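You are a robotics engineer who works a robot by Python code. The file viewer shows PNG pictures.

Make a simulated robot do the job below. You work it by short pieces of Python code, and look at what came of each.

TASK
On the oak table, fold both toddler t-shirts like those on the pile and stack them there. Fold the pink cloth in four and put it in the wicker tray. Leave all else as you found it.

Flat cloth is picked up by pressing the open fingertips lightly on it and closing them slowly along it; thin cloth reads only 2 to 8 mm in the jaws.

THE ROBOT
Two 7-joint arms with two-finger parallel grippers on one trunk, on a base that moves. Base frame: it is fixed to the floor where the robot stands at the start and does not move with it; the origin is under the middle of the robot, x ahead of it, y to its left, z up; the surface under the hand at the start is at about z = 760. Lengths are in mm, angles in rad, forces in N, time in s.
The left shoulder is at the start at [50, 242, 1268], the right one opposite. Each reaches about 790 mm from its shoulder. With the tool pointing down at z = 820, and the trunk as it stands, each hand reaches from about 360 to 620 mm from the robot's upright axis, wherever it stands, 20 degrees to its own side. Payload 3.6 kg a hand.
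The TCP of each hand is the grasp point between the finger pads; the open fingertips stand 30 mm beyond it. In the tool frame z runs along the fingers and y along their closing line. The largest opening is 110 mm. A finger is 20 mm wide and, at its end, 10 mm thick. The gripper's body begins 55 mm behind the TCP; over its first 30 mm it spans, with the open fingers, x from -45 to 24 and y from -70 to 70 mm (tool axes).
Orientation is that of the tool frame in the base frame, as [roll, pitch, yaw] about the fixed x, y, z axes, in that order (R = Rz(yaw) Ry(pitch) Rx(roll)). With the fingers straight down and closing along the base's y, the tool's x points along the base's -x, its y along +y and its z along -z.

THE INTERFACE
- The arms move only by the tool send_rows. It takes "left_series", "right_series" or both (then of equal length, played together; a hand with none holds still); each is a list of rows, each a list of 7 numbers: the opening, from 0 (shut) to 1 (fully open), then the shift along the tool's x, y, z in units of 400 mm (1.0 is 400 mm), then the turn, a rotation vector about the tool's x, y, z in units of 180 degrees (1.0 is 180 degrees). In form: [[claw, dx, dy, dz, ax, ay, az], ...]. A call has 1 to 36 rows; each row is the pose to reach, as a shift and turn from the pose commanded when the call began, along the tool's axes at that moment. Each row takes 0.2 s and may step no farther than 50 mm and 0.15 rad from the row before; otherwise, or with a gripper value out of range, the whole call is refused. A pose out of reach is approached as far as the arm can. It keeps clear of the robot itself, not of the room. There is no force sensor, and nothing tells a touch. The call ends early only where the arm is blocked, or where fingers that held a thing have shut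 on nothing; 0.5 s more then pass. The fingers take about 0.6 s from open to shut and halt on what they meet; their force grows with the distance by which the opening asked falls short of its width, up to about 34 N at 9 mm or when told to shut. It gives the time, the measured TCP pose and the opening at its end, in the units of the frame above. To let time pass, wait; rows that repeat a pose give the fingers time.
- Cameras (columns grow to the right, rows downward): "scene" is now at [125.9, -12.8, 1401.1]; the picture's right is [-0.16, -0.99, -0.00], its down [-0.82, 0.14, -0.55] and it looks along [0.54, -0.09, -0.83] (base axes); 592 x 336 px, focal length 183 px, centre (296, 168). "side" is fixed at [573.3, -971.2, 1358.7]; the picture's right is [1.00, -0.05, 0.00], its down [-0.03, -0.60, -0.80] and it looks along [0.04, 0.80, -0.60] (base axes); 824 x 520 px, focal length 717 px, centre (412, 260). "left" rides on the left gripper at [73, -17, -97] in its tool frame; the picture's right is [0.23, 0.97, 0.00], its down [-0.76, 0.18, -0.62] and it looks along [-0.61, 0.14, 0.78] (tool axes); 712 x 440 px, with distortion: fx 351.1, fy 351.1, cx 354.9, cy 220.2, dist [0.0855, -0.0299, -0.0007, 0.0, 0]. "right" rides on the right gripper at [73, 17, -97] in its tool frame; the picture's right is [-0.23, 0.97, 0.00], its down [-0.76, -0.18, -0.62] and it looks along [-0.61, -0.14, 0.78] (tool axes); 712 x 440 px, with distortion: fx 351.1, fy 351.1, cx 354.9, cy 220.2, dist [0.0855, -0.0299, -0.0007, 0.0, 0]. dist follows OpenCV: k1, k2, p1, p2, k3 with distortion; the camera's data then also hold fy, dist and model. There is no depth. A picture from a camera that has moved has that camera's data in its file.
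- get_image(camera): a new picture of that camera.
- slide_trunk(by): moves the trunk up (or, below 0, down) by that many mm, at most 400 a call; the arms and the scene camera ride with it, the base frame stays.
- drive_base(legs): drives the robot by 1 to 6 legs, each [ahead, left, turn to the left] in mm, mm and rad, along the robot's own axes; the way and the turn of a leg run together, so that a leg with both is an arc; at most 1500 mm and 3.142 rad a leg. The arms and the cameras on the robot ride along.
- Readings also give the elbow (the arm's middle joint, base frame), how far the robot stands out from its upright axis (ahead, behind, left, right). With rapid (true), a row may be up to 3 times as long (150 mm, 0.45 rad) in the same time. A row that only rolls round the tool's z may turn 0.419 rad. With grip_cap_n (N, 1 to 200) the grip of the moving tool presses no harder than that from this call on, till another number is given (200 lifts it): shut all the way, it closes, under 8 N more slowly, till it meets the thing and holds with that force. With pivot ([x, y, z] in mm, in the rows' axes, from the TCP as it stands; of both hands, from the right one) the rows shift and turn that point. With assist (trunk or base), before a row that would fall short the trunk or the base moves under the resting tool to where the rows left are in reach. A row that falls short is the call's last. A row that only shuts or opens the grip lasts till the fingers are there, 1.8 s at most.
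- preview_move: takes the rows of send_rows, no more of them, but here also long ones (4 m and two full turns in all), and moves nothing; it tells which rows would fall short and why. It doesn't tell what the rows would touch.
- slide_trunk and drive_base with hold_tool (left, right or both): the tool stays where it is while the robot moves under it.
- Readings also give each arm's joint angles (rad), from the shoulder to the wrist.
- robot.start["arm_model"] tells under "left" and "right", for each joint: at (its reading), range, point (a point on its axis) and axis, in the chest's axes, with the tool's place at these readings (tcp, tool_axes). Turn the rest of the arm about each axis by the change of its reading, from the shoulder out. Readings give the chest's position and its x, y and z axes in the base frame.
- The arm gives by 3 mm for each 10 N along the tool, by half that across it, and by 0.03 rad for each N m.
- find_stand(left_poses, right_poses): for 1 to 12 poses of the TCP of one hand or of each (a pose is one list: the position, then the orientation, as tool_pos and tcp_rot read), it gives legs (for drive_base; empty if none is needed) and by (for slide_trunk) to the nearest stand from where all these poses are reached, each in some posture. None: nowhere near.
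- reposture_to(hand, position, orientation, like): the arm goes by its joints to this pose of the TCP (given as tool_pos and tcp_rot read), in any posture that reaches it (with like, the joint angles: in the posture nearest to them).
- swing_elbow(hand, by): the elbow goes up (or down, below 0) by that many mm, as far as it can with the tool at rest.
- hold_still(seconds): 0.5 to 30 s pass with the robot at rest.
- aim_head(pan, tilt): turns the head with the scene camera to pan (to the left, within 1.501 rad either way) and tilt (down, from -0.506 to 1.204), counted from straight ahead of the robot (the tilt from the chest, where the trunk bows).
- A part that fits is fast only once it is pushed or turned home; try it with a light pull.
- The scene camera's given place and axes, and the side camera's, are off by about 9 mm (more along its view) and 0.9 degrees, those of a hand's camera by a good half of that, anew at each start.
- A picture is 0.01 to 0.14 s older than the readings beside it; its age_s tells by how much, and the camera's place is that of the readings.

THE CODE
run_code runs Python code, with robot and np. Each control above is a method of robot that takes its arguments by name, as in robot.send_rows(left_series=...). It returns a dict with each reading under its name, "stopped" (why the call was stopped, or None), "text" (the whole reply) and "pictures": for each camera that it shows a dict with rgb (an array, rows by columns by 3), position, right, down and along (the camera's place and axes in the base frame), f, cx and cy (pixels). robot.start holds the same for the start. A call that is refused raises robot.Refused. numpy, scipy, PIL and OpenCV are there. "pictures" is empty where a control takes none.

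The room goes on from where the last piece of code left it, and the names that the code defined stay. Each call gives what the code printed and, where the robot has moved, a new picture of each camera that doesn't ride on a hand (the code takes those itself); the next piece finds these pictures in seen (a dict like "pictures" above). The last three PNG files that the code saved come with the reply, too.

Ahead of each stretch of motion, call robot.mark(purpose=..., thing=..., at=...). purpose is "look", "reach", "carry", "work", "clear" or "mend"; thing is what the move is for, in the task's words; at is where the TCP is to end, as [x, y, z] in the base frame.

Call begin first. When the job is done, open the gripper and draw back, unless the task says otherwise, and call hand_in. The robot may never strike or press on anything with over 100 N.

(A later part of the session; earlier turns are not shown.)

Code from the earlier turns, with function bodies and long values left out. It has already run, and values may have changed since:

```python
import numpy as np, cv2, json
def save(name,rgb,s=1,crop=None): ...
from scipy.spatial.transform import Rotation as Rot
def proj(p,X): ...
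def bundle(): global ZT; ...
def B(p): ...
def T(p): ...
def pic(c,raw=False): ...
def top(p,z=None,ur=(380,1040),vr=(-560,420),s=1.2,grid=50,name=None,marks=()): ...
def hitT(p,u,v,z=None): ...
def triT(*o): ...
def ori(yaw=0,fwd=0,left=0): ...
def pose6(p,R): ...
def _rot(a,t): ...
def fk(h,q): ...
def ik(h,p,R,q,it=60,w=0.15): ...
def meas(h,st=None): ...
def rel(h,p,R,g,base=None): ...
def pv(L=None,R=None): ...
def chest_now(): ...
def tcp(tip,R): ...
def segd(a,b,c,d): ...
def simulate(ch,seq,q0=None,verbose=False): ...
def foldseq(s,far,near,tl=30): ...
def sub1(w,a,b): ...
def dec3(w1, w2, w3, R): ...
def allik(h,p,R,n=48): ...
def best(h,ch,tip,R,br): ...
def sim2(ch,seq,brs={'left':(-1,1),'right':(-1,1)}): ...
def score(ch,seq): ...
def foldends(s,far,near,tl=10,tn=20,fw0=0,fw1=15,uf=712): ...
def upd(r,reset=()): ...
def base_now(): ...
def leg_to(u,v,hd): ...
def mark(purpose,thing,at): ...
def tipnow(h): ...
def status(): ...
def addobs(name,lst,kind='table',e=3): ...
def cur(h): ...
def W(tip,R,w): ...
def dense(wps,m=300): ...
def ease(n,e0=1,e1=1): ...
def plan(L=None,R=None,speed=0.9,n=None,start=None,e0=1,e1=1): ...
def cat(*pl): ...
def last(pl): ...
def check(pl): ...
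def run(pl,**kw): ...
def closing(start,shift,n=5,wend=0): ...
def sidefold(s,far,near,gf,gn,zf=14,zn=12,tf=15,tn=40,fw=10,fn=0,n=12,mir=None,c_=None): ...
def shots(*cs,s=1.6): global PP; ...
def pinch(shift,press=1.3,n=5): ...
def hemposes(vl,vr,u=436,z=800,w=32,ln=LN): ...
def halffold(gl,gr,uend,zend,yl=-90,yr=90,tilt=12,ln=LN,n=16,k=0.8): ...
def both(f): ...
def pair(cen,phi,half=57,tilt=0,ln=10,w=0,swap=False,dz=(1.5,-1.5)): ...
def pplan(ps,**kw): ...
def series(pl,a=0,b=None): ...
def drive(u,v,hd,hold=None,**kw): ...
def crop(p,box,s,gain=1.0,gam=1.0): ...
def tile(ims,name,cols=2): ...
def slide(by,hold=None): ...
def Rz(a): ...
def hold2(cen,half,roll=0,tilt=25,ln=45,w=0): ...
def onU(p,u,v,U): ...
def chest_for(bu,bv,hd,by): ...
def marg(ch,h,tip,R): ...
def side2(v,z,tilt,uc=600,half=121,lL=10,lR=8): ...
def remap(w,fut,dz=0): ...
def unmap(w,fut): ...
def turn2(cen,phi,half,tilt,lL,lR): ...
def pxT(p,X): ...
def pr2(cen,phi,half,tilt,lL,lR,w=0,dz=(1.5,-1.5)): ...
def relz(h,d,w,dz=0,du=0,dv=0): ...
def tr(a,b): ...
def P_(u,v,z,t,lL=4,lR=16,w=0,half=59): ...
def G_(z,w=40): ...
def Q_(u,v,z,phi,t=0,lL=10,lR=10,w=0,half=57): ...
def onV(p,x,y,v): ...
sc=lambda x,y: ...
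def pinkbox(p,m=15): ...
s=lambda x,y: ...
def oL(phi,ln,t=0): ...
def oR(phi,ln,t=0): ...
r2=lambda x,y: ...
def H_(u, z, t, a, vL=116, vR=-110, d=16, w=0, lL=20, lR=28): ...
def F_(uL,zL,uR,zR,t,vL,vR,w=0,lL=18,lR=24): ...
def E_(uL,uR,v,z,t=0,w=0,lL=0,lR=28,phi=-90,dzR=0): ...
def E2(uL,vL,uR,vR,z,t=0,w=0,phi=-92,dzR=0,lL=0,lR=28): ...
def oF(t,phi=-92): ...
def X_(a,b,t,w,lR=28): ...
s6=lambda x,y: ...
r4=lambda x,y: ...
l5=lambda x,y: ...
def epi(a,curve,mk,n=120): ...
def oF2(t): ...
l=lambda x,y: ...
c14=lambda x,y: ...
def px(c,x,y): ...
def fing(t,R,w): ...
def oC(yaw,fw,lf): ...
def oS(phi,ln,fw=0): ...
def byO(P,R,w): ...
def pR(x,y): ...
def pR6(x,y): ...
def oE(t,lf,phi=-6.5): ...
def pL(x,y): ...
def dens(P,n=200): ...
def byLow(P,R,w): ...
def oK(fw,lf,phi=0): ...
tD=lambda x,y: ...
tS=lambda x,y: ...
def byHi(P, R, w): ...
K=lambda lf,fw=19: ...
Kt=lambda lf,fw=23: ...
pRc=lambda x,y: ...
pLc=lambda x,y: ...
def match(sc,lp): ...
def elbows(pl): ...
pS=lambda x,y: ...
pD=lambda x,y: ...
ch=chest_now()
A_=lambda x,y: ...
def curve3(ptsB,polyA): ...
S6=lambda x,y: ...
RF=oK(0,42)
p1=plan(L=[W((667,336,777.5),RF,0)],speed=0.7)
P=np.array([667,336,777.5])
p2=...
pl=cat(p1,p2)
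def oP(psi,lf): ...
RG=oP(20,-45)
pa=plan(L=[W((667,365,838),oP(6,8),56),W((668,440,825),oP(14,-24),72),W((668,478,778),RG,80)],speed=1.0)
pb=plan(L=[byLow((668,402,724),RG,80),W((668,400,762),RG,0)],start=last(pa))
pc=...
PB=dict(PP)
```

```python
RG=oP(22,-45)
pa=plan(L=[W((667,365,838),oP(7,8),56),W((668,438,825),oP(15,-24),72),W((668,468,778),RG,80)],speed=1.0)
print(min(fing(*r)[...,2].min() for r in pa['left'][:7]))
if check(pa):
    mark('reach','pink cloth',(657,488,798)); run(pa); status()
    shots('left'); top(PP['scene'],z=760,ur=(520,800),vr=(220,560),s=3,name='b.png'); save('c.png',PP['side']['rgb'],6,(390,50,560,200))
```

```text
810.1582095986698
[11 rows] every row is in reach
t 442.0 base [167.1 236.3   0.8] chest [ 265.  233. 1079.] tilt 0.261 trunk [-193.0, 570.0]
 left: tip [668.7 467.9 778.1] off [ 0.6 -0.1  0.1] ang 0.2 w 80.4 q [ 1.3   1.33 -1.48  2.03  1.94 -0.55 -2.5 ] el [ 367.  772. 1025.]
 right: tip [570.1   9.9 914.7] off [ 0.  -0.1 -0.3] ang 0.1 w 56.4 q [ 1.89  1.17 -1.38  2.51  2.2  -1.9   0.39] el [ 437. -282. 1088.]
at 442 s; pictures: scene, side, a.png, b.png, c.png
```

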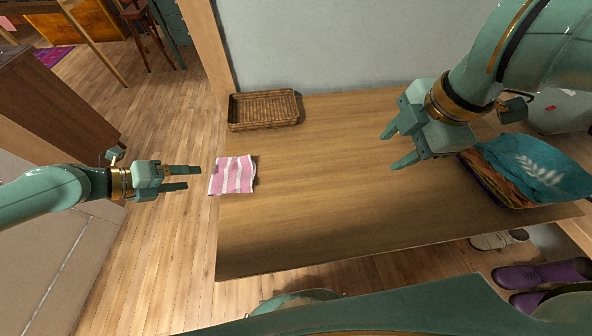

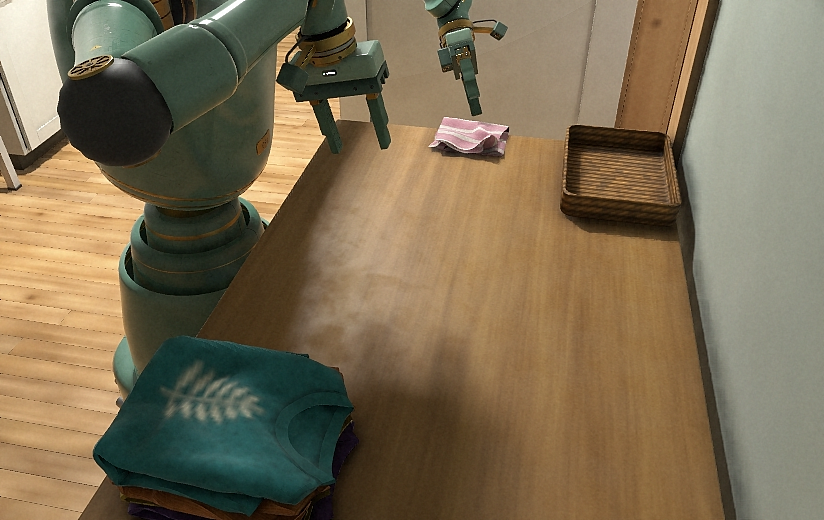

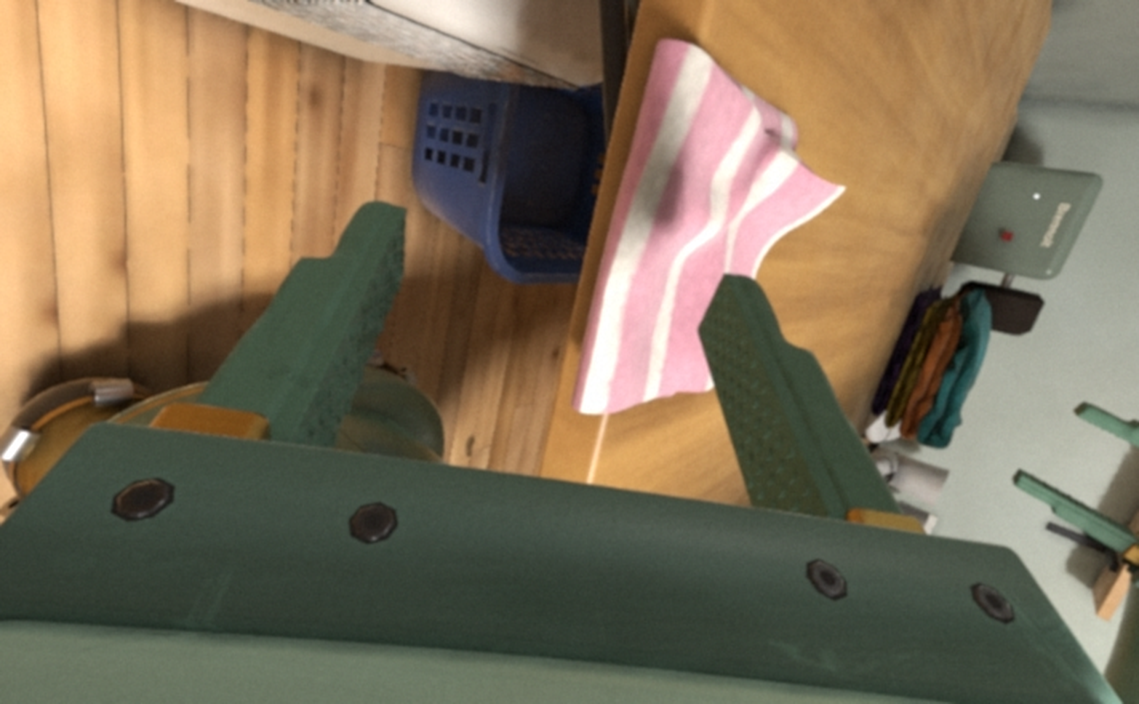

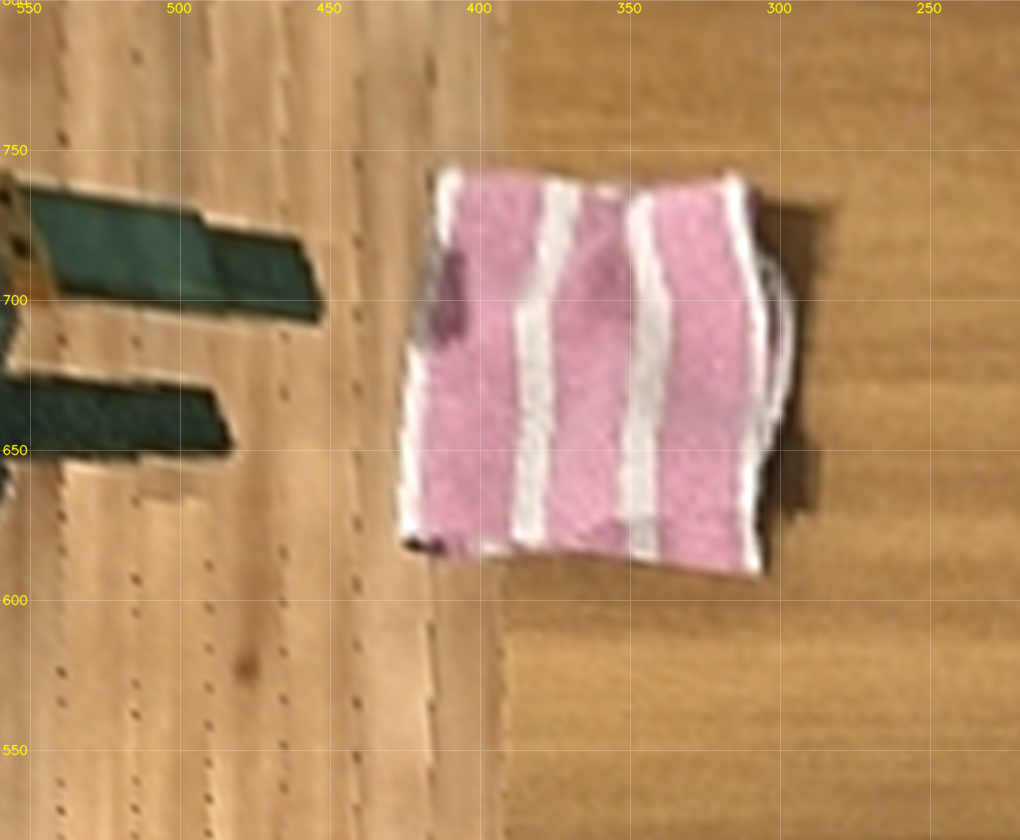

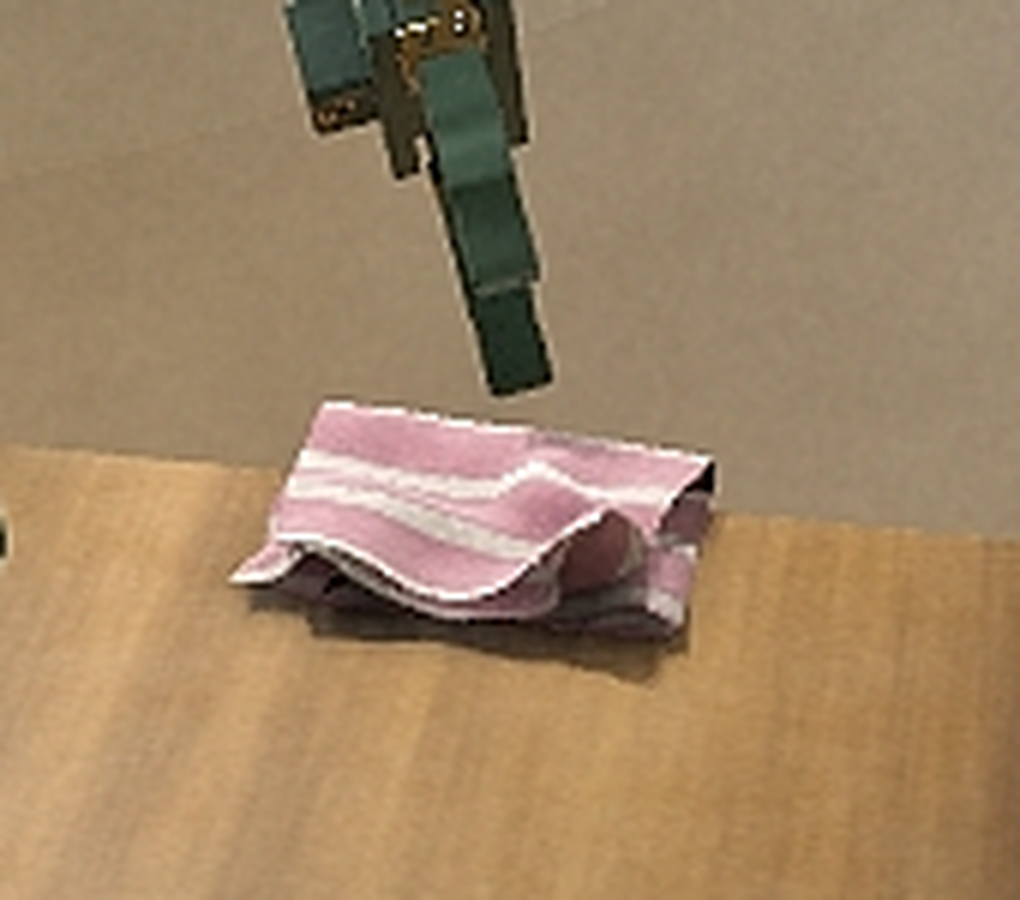

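```python
Bq=lambda x,y:(PB['left'],x/1.6,y/1.6)
def scT(u,v,z=760): 
    x,y=proj(PP['scene'],B(np.array([u,v,z],float))); return (PP['scene'],x,y)
print('near stripe',triT(pL(598,412),Bq(405,227)),triT(pL(598,412),S6(330,403)))
print('far stripe',triT(pL(700,48),S6(712,460)))
print('far corner',triT(pL(844,187),Bq(674,90)),triT(pL(844,187),S6(605,510)))
print('ridge',triT(pL(722,222),Bq(482,92)))
for x,y in [(575,405),(590,320),(612,230),(635,135),(658,45)]: print('silh',onV(*pL(x,y),405),onV(*pL(x,y),415),onV(*pL(x,y),425))
for x,y in [(590,482),(605,418),(712,10)]: print('table edge',hitT(*pL(x,y),758).round(1))
tile([crop(PP['scene'],(200,150,265,200),14,1.0),crop(PP['left'],(340,10,540,275),3.2,0.9)],'e8.png',cols=2)
```

```text
near stripe (array([616.3, 423. , 770.5]), array([1.1, 1.1])) (array([615.3, 419.4, 767.6]), array([0.3, 0.3]))
far stripe (array([736.8, 409.9, 765.6]), array([2.2, 2.2]))
far corner (array([712.4, 313.3, 794.5]), array([1.8, 1.8])) (array([712.8, 313.5, 794.3]), array([1.4, 1.4]))
ridge (array([687.8, 384.1, 778.4]), array([2.3, 2.3]))
silh [607. 405. 747.] [612. 415. 754.] [616. 425. 761.]
silh [643. 405. 745.] [646. 415. 752.] [648. 425. 759.]
silh [679. 405. 745.] [679. 415. 752.] [680. 425. 759.]
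silh [713. 405. 746.] [711. 415. 753.] [710. 425. 760.]
silh [741. 405. 747.] [738. 415. 754.] [735. 425. 760.]
table edge [574.9 397.  758. ]
table edge [604.9 397.7 758. ]
table edge [754.4 395.4 758. ]
at 442 s; pictures: e8.png
```

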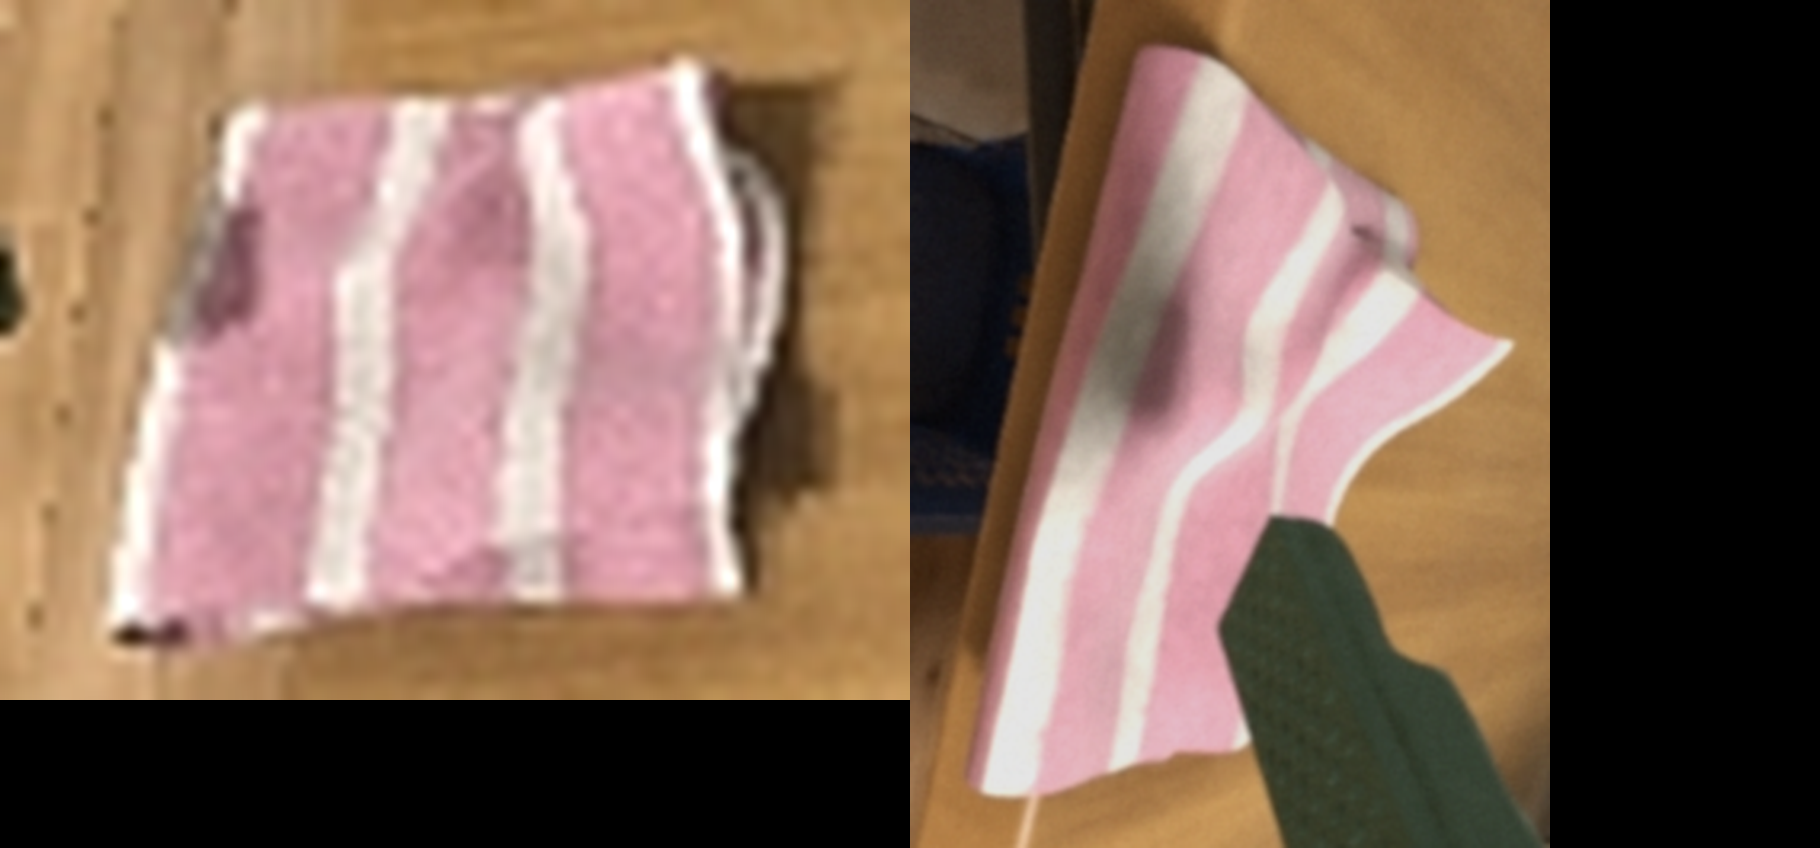

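```python
U=670
p1=plan(L=[byLow((669,458,738),RG,83),byLow((U,426,731),RG,84),byLow((U,404,731),RG,84)],speed=0.5)
p2={'left':[byLow((U,402.8,739),RG,72),byLow((U,402.6,748),RG,58),byLow((U,402.2,756),RG,44),byLow((U,401.5,761),RG,32),byLow((U,400.6,763),RG,21),byLow((U,400,763.5),RG,11),W((U,399,764.5),RG,0)]}
pl=cat(p1,p2)
for t,R_,w in pl['left']:
    F=fing(t,R_,w); lo=F[np.argmin(F[:,0,2])]; hi=F[np.argmax(F[:,0,2])]
    print(t.round(0),round(w),'low min v',lo[:,1].min().round(1),'z',lo[np.argmin(lo[:,1]),2].round(1),' upper min z',hi[:,2].min().round(1),'v',hi[np.argmin(hi[:,2]),1].round(0))
if check(pl):
    mark('reach','pink cloth',(659,419,784)); run(pl); status()
    shots('left'); top(PP['scene'],z=760,ur=(520,800),vr=(220,560),s=3,name='b.png'); save('c.png',PP['side']['rgb'],6,(390,50,560,200))
```

```text
[668. 457. 775.] 81 low min v 483.2 z 743.5  upper min z 800.8 v 426.0
[669. 438. 769.] 83 low min v 464.1 z 737.7  upper min z 796.0 v 406.0
[669. 418. 764.] 83 low min v 444.6 z 732.3  upper min z 791.3 v 386.0
[670. 398. 761.] 84 low min v 424.8 z 728.4  upper min z 787.8 v 365.0
[670. 382. 761.] 84 low min v 409.5 z 728.4  upper min z 787.7 v 350.0
[670. 374. 761.] 84 low min v 401.4 z 728.4  upper min z 787.7 v 342.0
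[670. 377. 764.] 72 low min v 400.2 z 736.4  upper min z 787.3 v 349.0
[670. 382. 769.] 58 low min v 400.0 z 745.4  upper min z 786.4 v 359.0
[670. 387. 772.] 44 low min v 399.6 z 753.4  upper min z 784.5 v 368.0
[670. 390. 772.] 32 low min v 398.9 z 758.4  upper min z 781.0 v 376.0
[670. 393. 770.] 21 low min v 398.0 z 760.4  upper min z 775.2 v 383.0
[670. 396. 767.] 11 low min v 397.4 z 760.9  upper min z 768.6 v 390.0
[670. 399. 764.] 0 low min v 389.3 z 768.9  upper min z 761.9 v 396.0
[13 rows] every row is in reach
t 444.9 base [167.1 236.1   0.7] chest [ 264.  233. 1080.] tilt 0.259 trunk [-193.0, 570.0]
 left: tip [669.8 396.3 768. ] off [-0.2 -2.5  3.3] ang 0.5 w 4.6 q [ 1.33  1.17 -1.56  2.09  1.45 -0.5  -2.  ] el [ 410.  752. 1004.]
 right: tip [569.6   8.9 914.7] off [-0.4 -1.1 -0.3] ang 0.1 w 56.4 q [ 1.88  1.17 -1.38  2.51  2.2  -1.9   0.39] el [ 437. -282. 1088.]
at 445 s; pictures: scene, side, a.png, b.png, c.png
```

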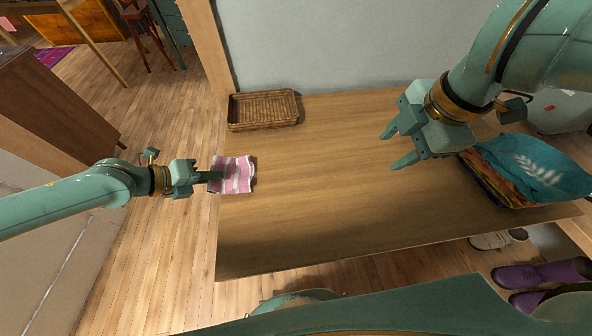

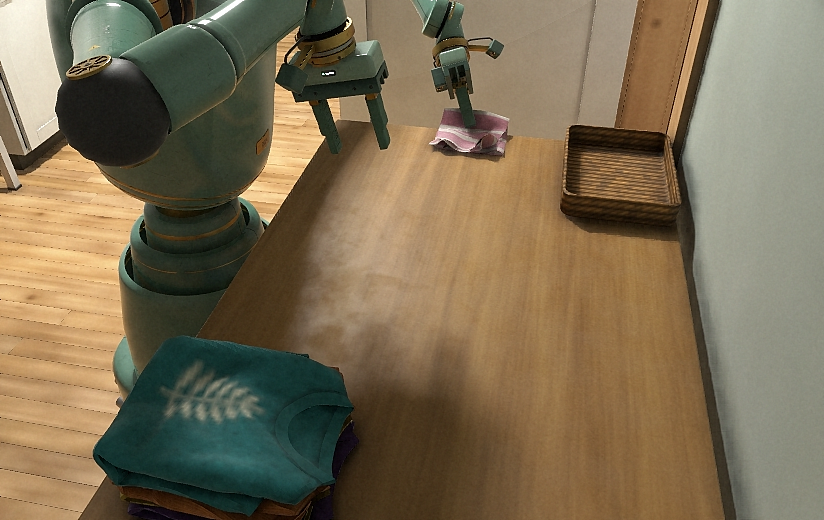

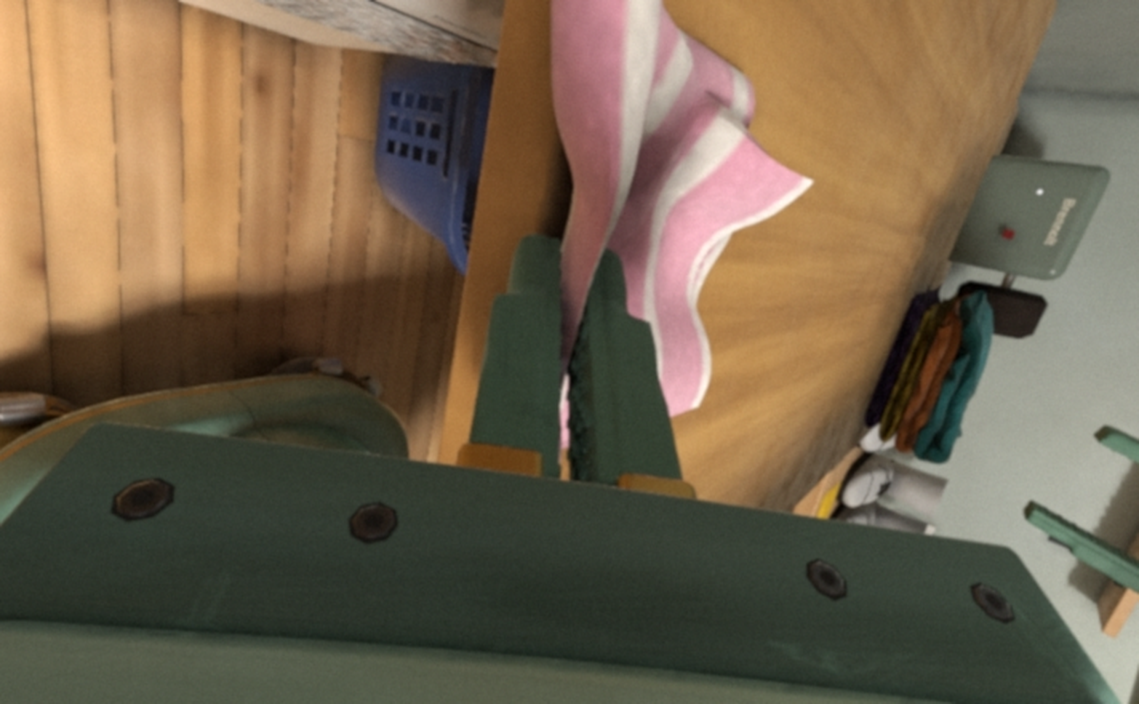

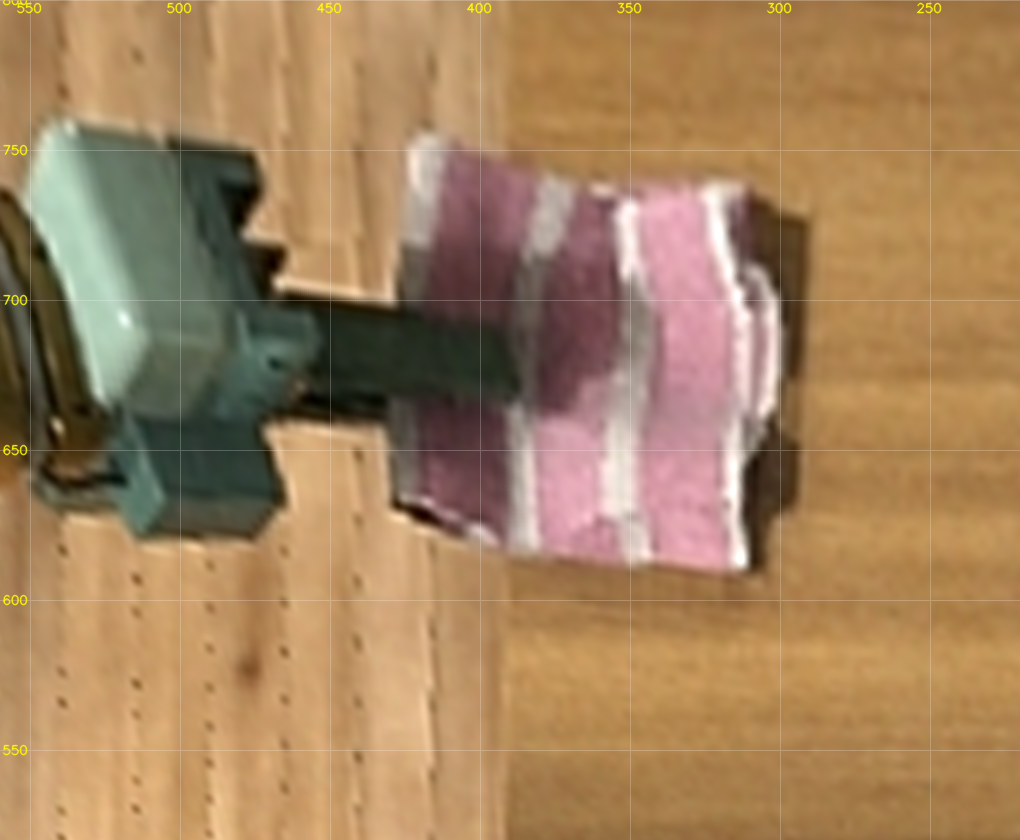

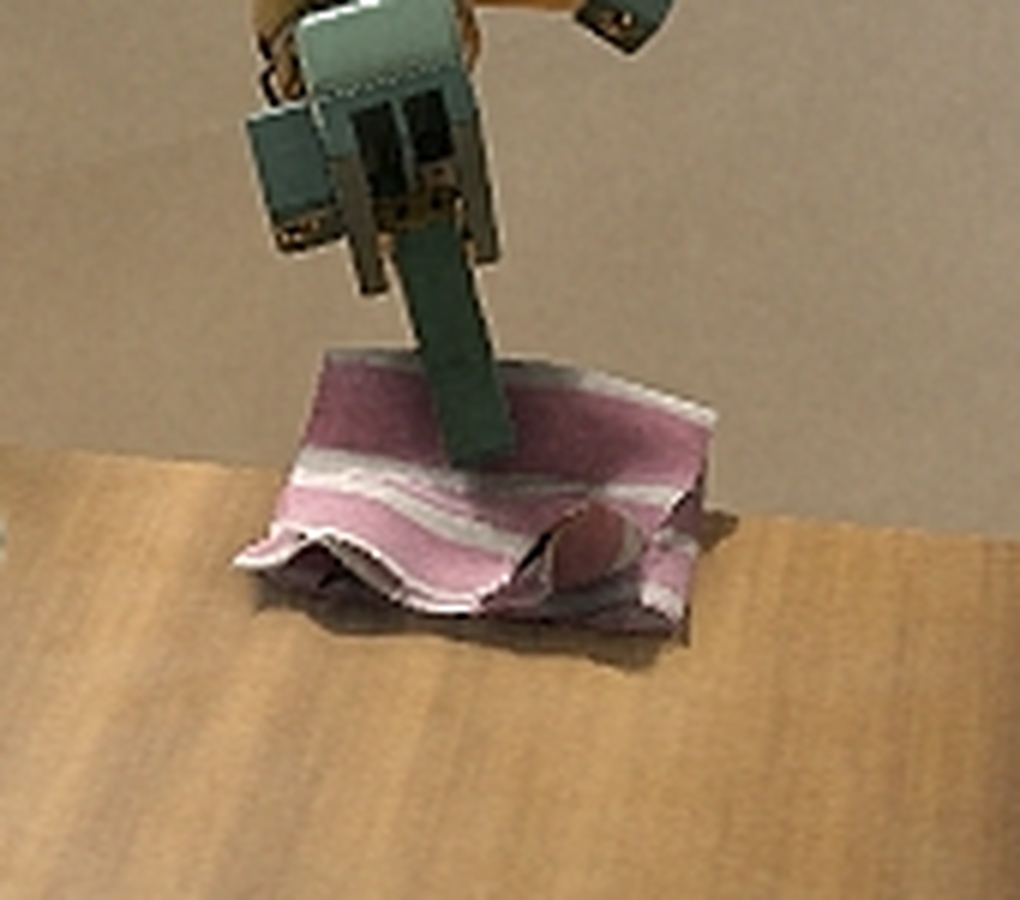

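```python
pl=plan(L=[W((671,392,810),RG,0),W((685,370,865),RG,0),W((745,320,912),RG,0),W((840,268,922),RG,0),W((916,242,908),RG,0)],speed=0.62)
elbows(pl)
if check(pl):
    mark('carry','pink cloth',(905,262,928)); run(pl); status()
    shots('left'); save('b.png',PP['scene']['rgb'],8,(170,40,340,160)); save('c.png',PP['side']['rgb'],4.5,(500,0,740,240))
```

```text
left lowest elbow [559. 579. 973.] row 11 end [579. 507. 984.] q [ 1.47  0.16 -0.79  0.95  1.64 -1.34 -2.12]
[14 rows] every row is in reach
t 448.1 base [167.1 236.3   0.8] chest [ 264.  233. 1081.] tilt 0.259 trunk [-193.0, 570.0]
 left: tip [915.2 240.8 908.4] off [-0.9 -1.3  0.4] ang 0.2 w 2.7 q [ 1.68  0.28 -1.32  0.96  2.   -1.02 -2.19] el [ 585.  536. 1036.]
 right: tip [570.2   9.6 914.6] off [ 0.1 -0.4 -0.4] ang 0.1 w 56.4 q [ 1.88  1.17 -1.38  2.51  2.19 -1.9   0.39] el [ 437. -282. 1089.]
at 448 s; pictures: scene, side, a.png, b.png, c.png
```

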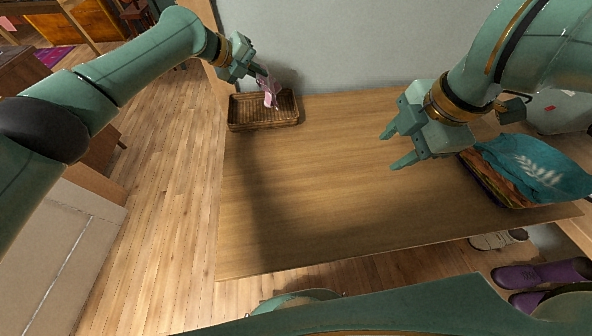

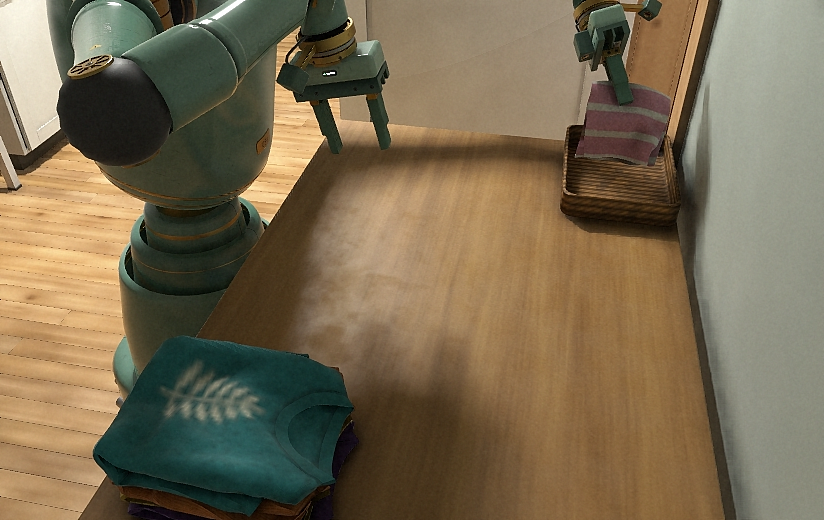

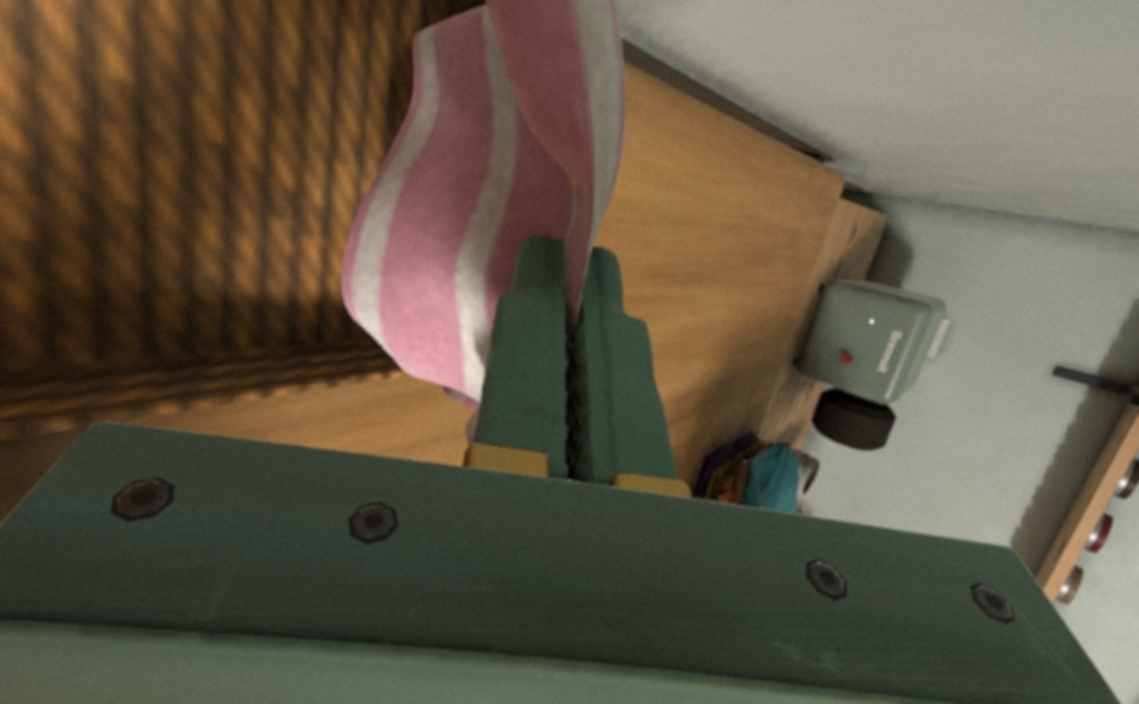

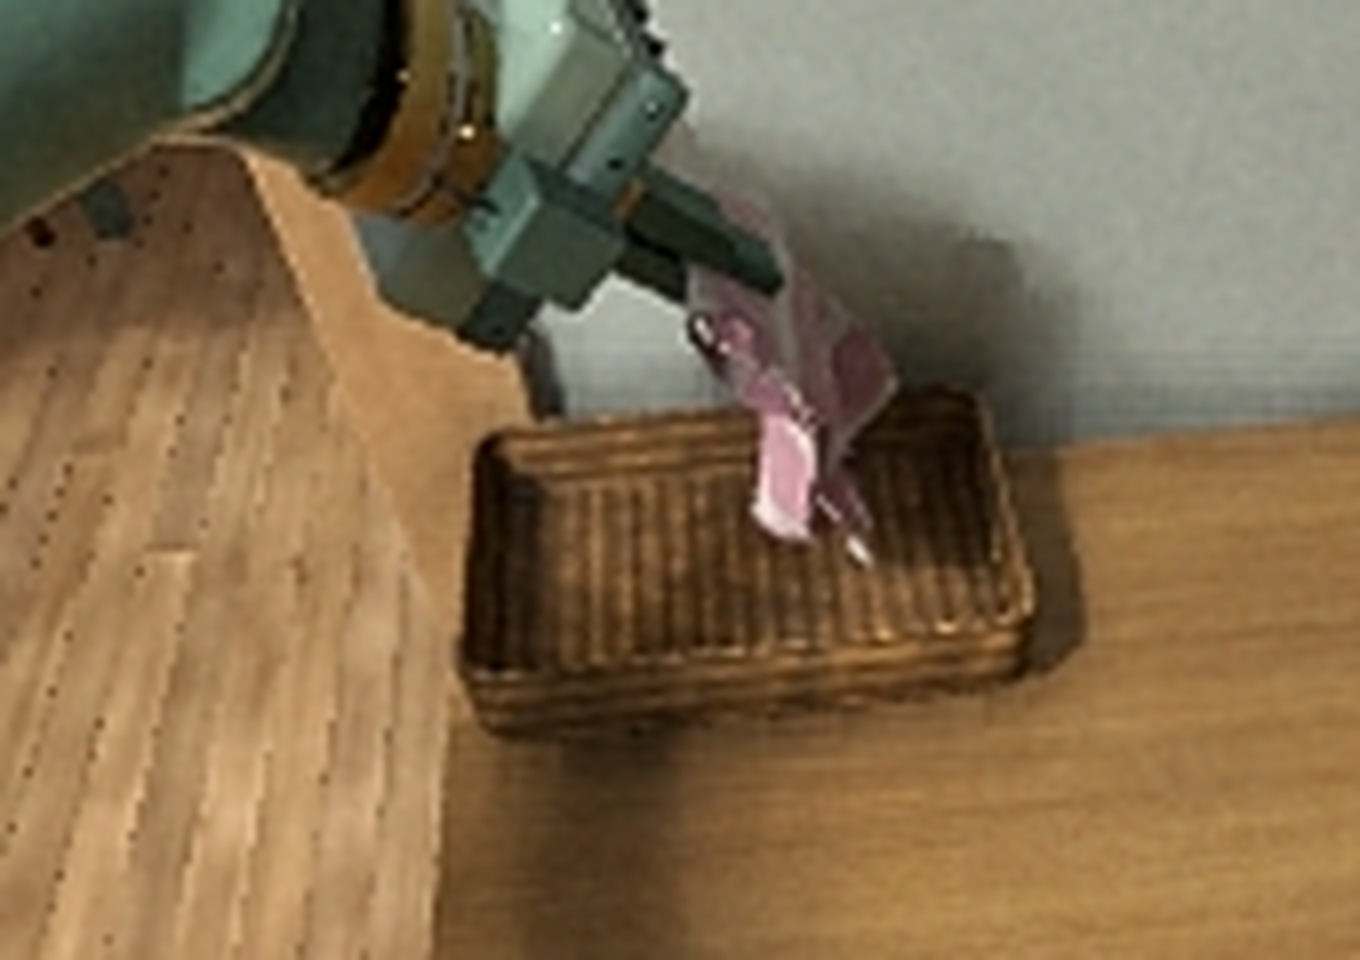

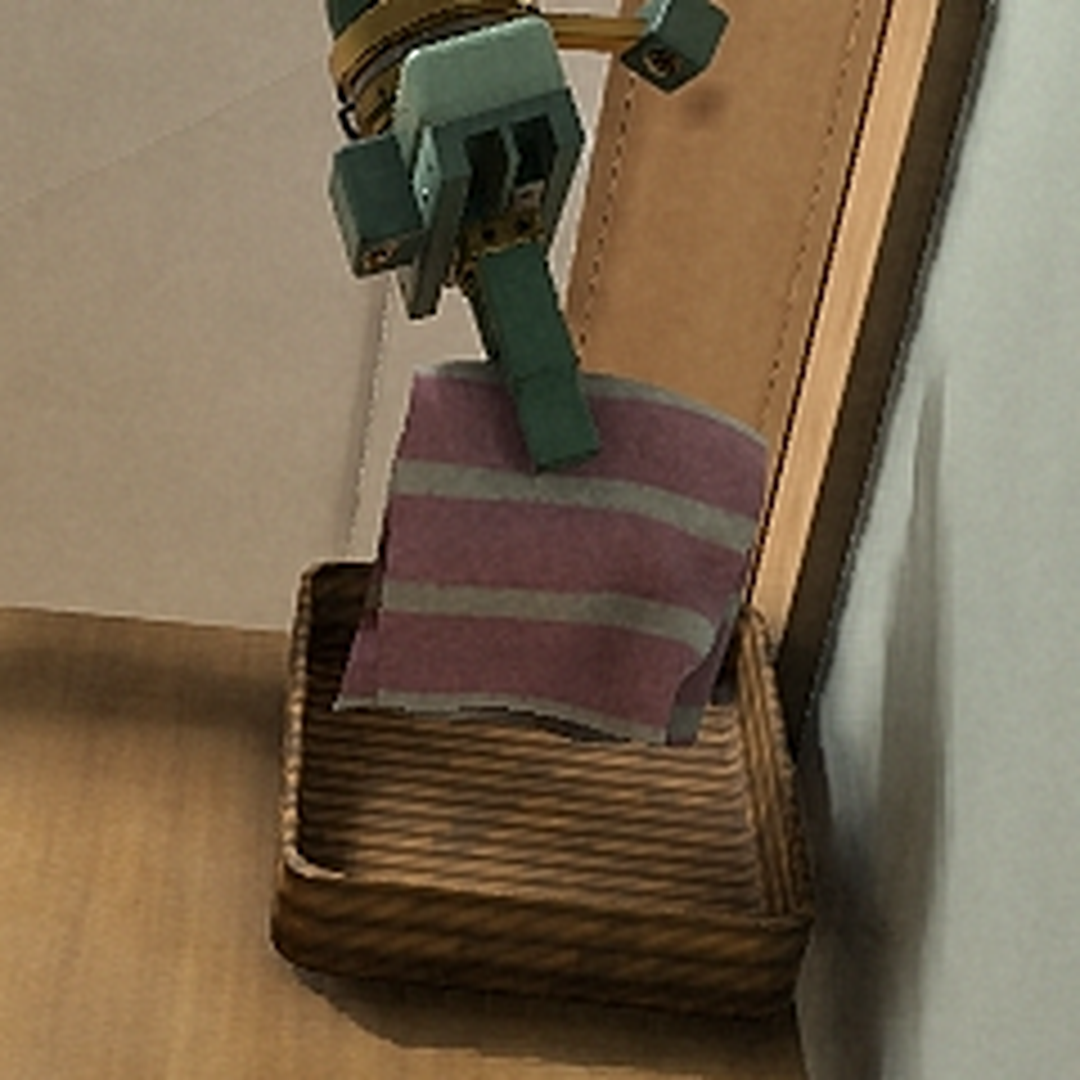

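```python
SC=lambda x,y:(PP['scene'],170+x/8,40+y/8)
SD=lambda x,y:(PP['side'],500+x/4.5,y/4.5)
print('finger tip',triT(SC(778,285),SD(536,470)), fing(*cur('left')).round(0)[:,3])
print('near low corner a',triT(SC(865,562),SD(335,708)))
print('near low corner b',triT(SC(865,528),SD(378,703)))
print('far low corner',triT(SC(897,385),SD(665,742)))
print('near top',triT(SC(695,320),SD(415,372)))
print('far top',triT(SC(735,185),SD(768,445)))
print('lower half near',triT(SC(806,541),pL(412,373)))
print('lower half bulge',triT(SC(753,512),pL(342,290)))
for nm,a,b in [('nl',(478,672),(318,566)),('nr',(1020,612),(298,868)),('fr',(972,395),(806,915)),('fl',(492,438),(755,610))]:
    print(nm,triT(SC(*a),SD(*b)),hitT(*SC(*a),796).round(),hitT(*SD(*b),796).round())
for x,y in [(0,425),(200,398),(380,372)]: print('near rim L',hitT(*pL(x,y),796).round(1))
for x,y in [(0,385),(200,360),(350,340)]: print('near floor L',hitT(*pL(x,y),766).round(1))
for x,y in [(415,35),(380,170),(342,280),(352,315),(410,372)]: print('tail',[hitT(*pL(x,y),z).round(0) for z in (820,830)])
save('e9.png',np.clip(PP['left']['rgb']*1.6,0,255),2.4,(0,0,450,330))
```

```text
finger tip (array([904. , 226.8, 909. ]), array([1.8, 1.8])) [[907. 232. 912.]
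 [907. 246. 898.]]
near low corner a (array([850.9, 207.8, 824.9]), array([1.2, 1.2]))
near low corner b (array([864.8, 205.8, 829.8]), array([1.5, 1.5]))
far low corner (array([954.8, 183.8, 834.8]), array([1.2, 1.2]))
near top (array([861.7, 256.4, 925.2]), array([0.1, 0.1]))
far top (array([974.4, 239.8, 914.7]), array([2.1, 2.1]))
lower half near (array([858.8, 229.3, 833.8]), array([1.1, 1.1]))
lower half bulge (array([889.4, 251.9, 824.7]), array([1.9, 1.9]))
nl (array([843.2, 366.7, 799. ]), array([0.3, 0.3])) [847. 368. 796.] [843. 372. 796.]
nr (array([844.1, 146.8, 797.2]), array([1., 1.])) [847. 147. 796.] [844. 147. 796.]
fr (array([1003.1,  146.1,  796.3]), array([2.8, 2.8])) [999. 146. 796.] [1005.  151.  796.]
fl (array([1005.1,  369.1,  794.9]), array([0.7, 0.7])) [1002.  368.  796.] [1005.  368.  796.]
near rim L [842.  330.9 796. ]
near rim L [842.5 283.9 796. ]
near rim L [843.9 215.8 796. ]
near floor L [841.7 326.6 766. ]
near floor L [844.7 273.8 766. ]
near floor L [848.7 213.3 766. ]
tail [array([973., 234., 820.]), array([971., 240., 830.])]
tail [array([930., 242., 820.]), array([930., 248., 830.])]
tail [array([891., 252., 820.]), array([894., 257., 830.])]
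tail [array([878., 247., 820.]), array([882., 253., 830.])]
tail [array([853., 218., 820.]), array([858., 226., 830.])]
at 448 s; pictures: e9.png
```

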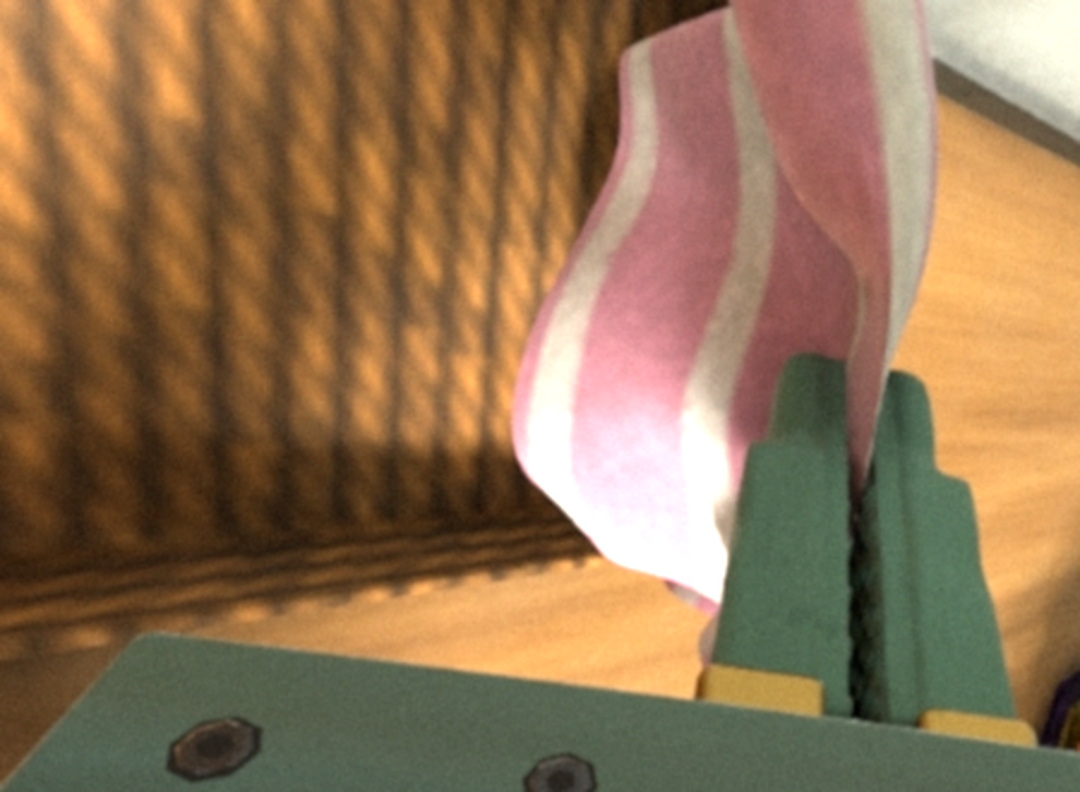

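```python
UT=926
p1=plan(L=[W((924,226,884),RG,0),W((UT,219,859),RG,0)],speed=0.3,e1=0)
p2=plan(L=[W((UT,225,847),RG,0),W((UT,246,839),RG,0),W((UT,273,827),RG,0),W((UT,298,805),RG,0),W((UT,315,781),RG,0)],speed=0.3,start=last(p1),e0=0)
pl=cat(p1,p2); elbows(pl); print([r[0].round().tolist() for r in pl['left']])
if check(pl):
    mark('carry','pink cloth',(915,335,801)); run(pl); status()
    shots('left'); save('b.png',PP['scene']['rgb'],9,(180,55,330,155)); save('c.png',PP['side']['rgb'],5.5,(520,50,720,240))
```

```text
left lowest elbow [559. 509. 933.] row 15 end [559. 509. 933.] q [ 1.28  0.15 -0.56  0.72  1.58 -1.27 -2.56]
[[918.0, 238.0, 903.0], [922.0, 231.0, 894.0], [924.0, 225.0, 883.0], [925.0, 222.0, 871.0], [926.0, 219.0, 859.0], [926.0, 225.0, 847.0], [926.0, 238.0, 841.0], [926.0, 252.0, 837.0], [926.0, 265.0, 831.0], [926.0, 277.0, 825.0], [926.0, 288.0, 816.0], [926.0, 297.0, 806.0], [926.0, 306.0, 795.0], [926.0, 312.0, 786.0], [926.0, 315.0, 781.0]]
[15 rows] every row is in reach
t 451.7 base [167.1 236.3   0.8] chest [ 265.  233. 1080.] tilt 0.26 trunk [-193.0, 570.0]
 left: tip [925.6 314.1 781.1] off [-0.4 -0.9  0. ] ang 0.2 w 2.9 q [ 1.44  0.29 -1.19  0.74  2.06 -0.99 -2.62] el [568. 541. 969.]
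 right: tip [570.1   9.5 914.7] off [ 0.  -0.5 -0.3] ang 0.1 w 56.4 q [ 1.88  1.17 -1.38  2.51  2.2  -1.9   0.39] el [ 437. -283. 1088.]
at 452 s; pictures: scene, side, a.png, b.png, c.png
```

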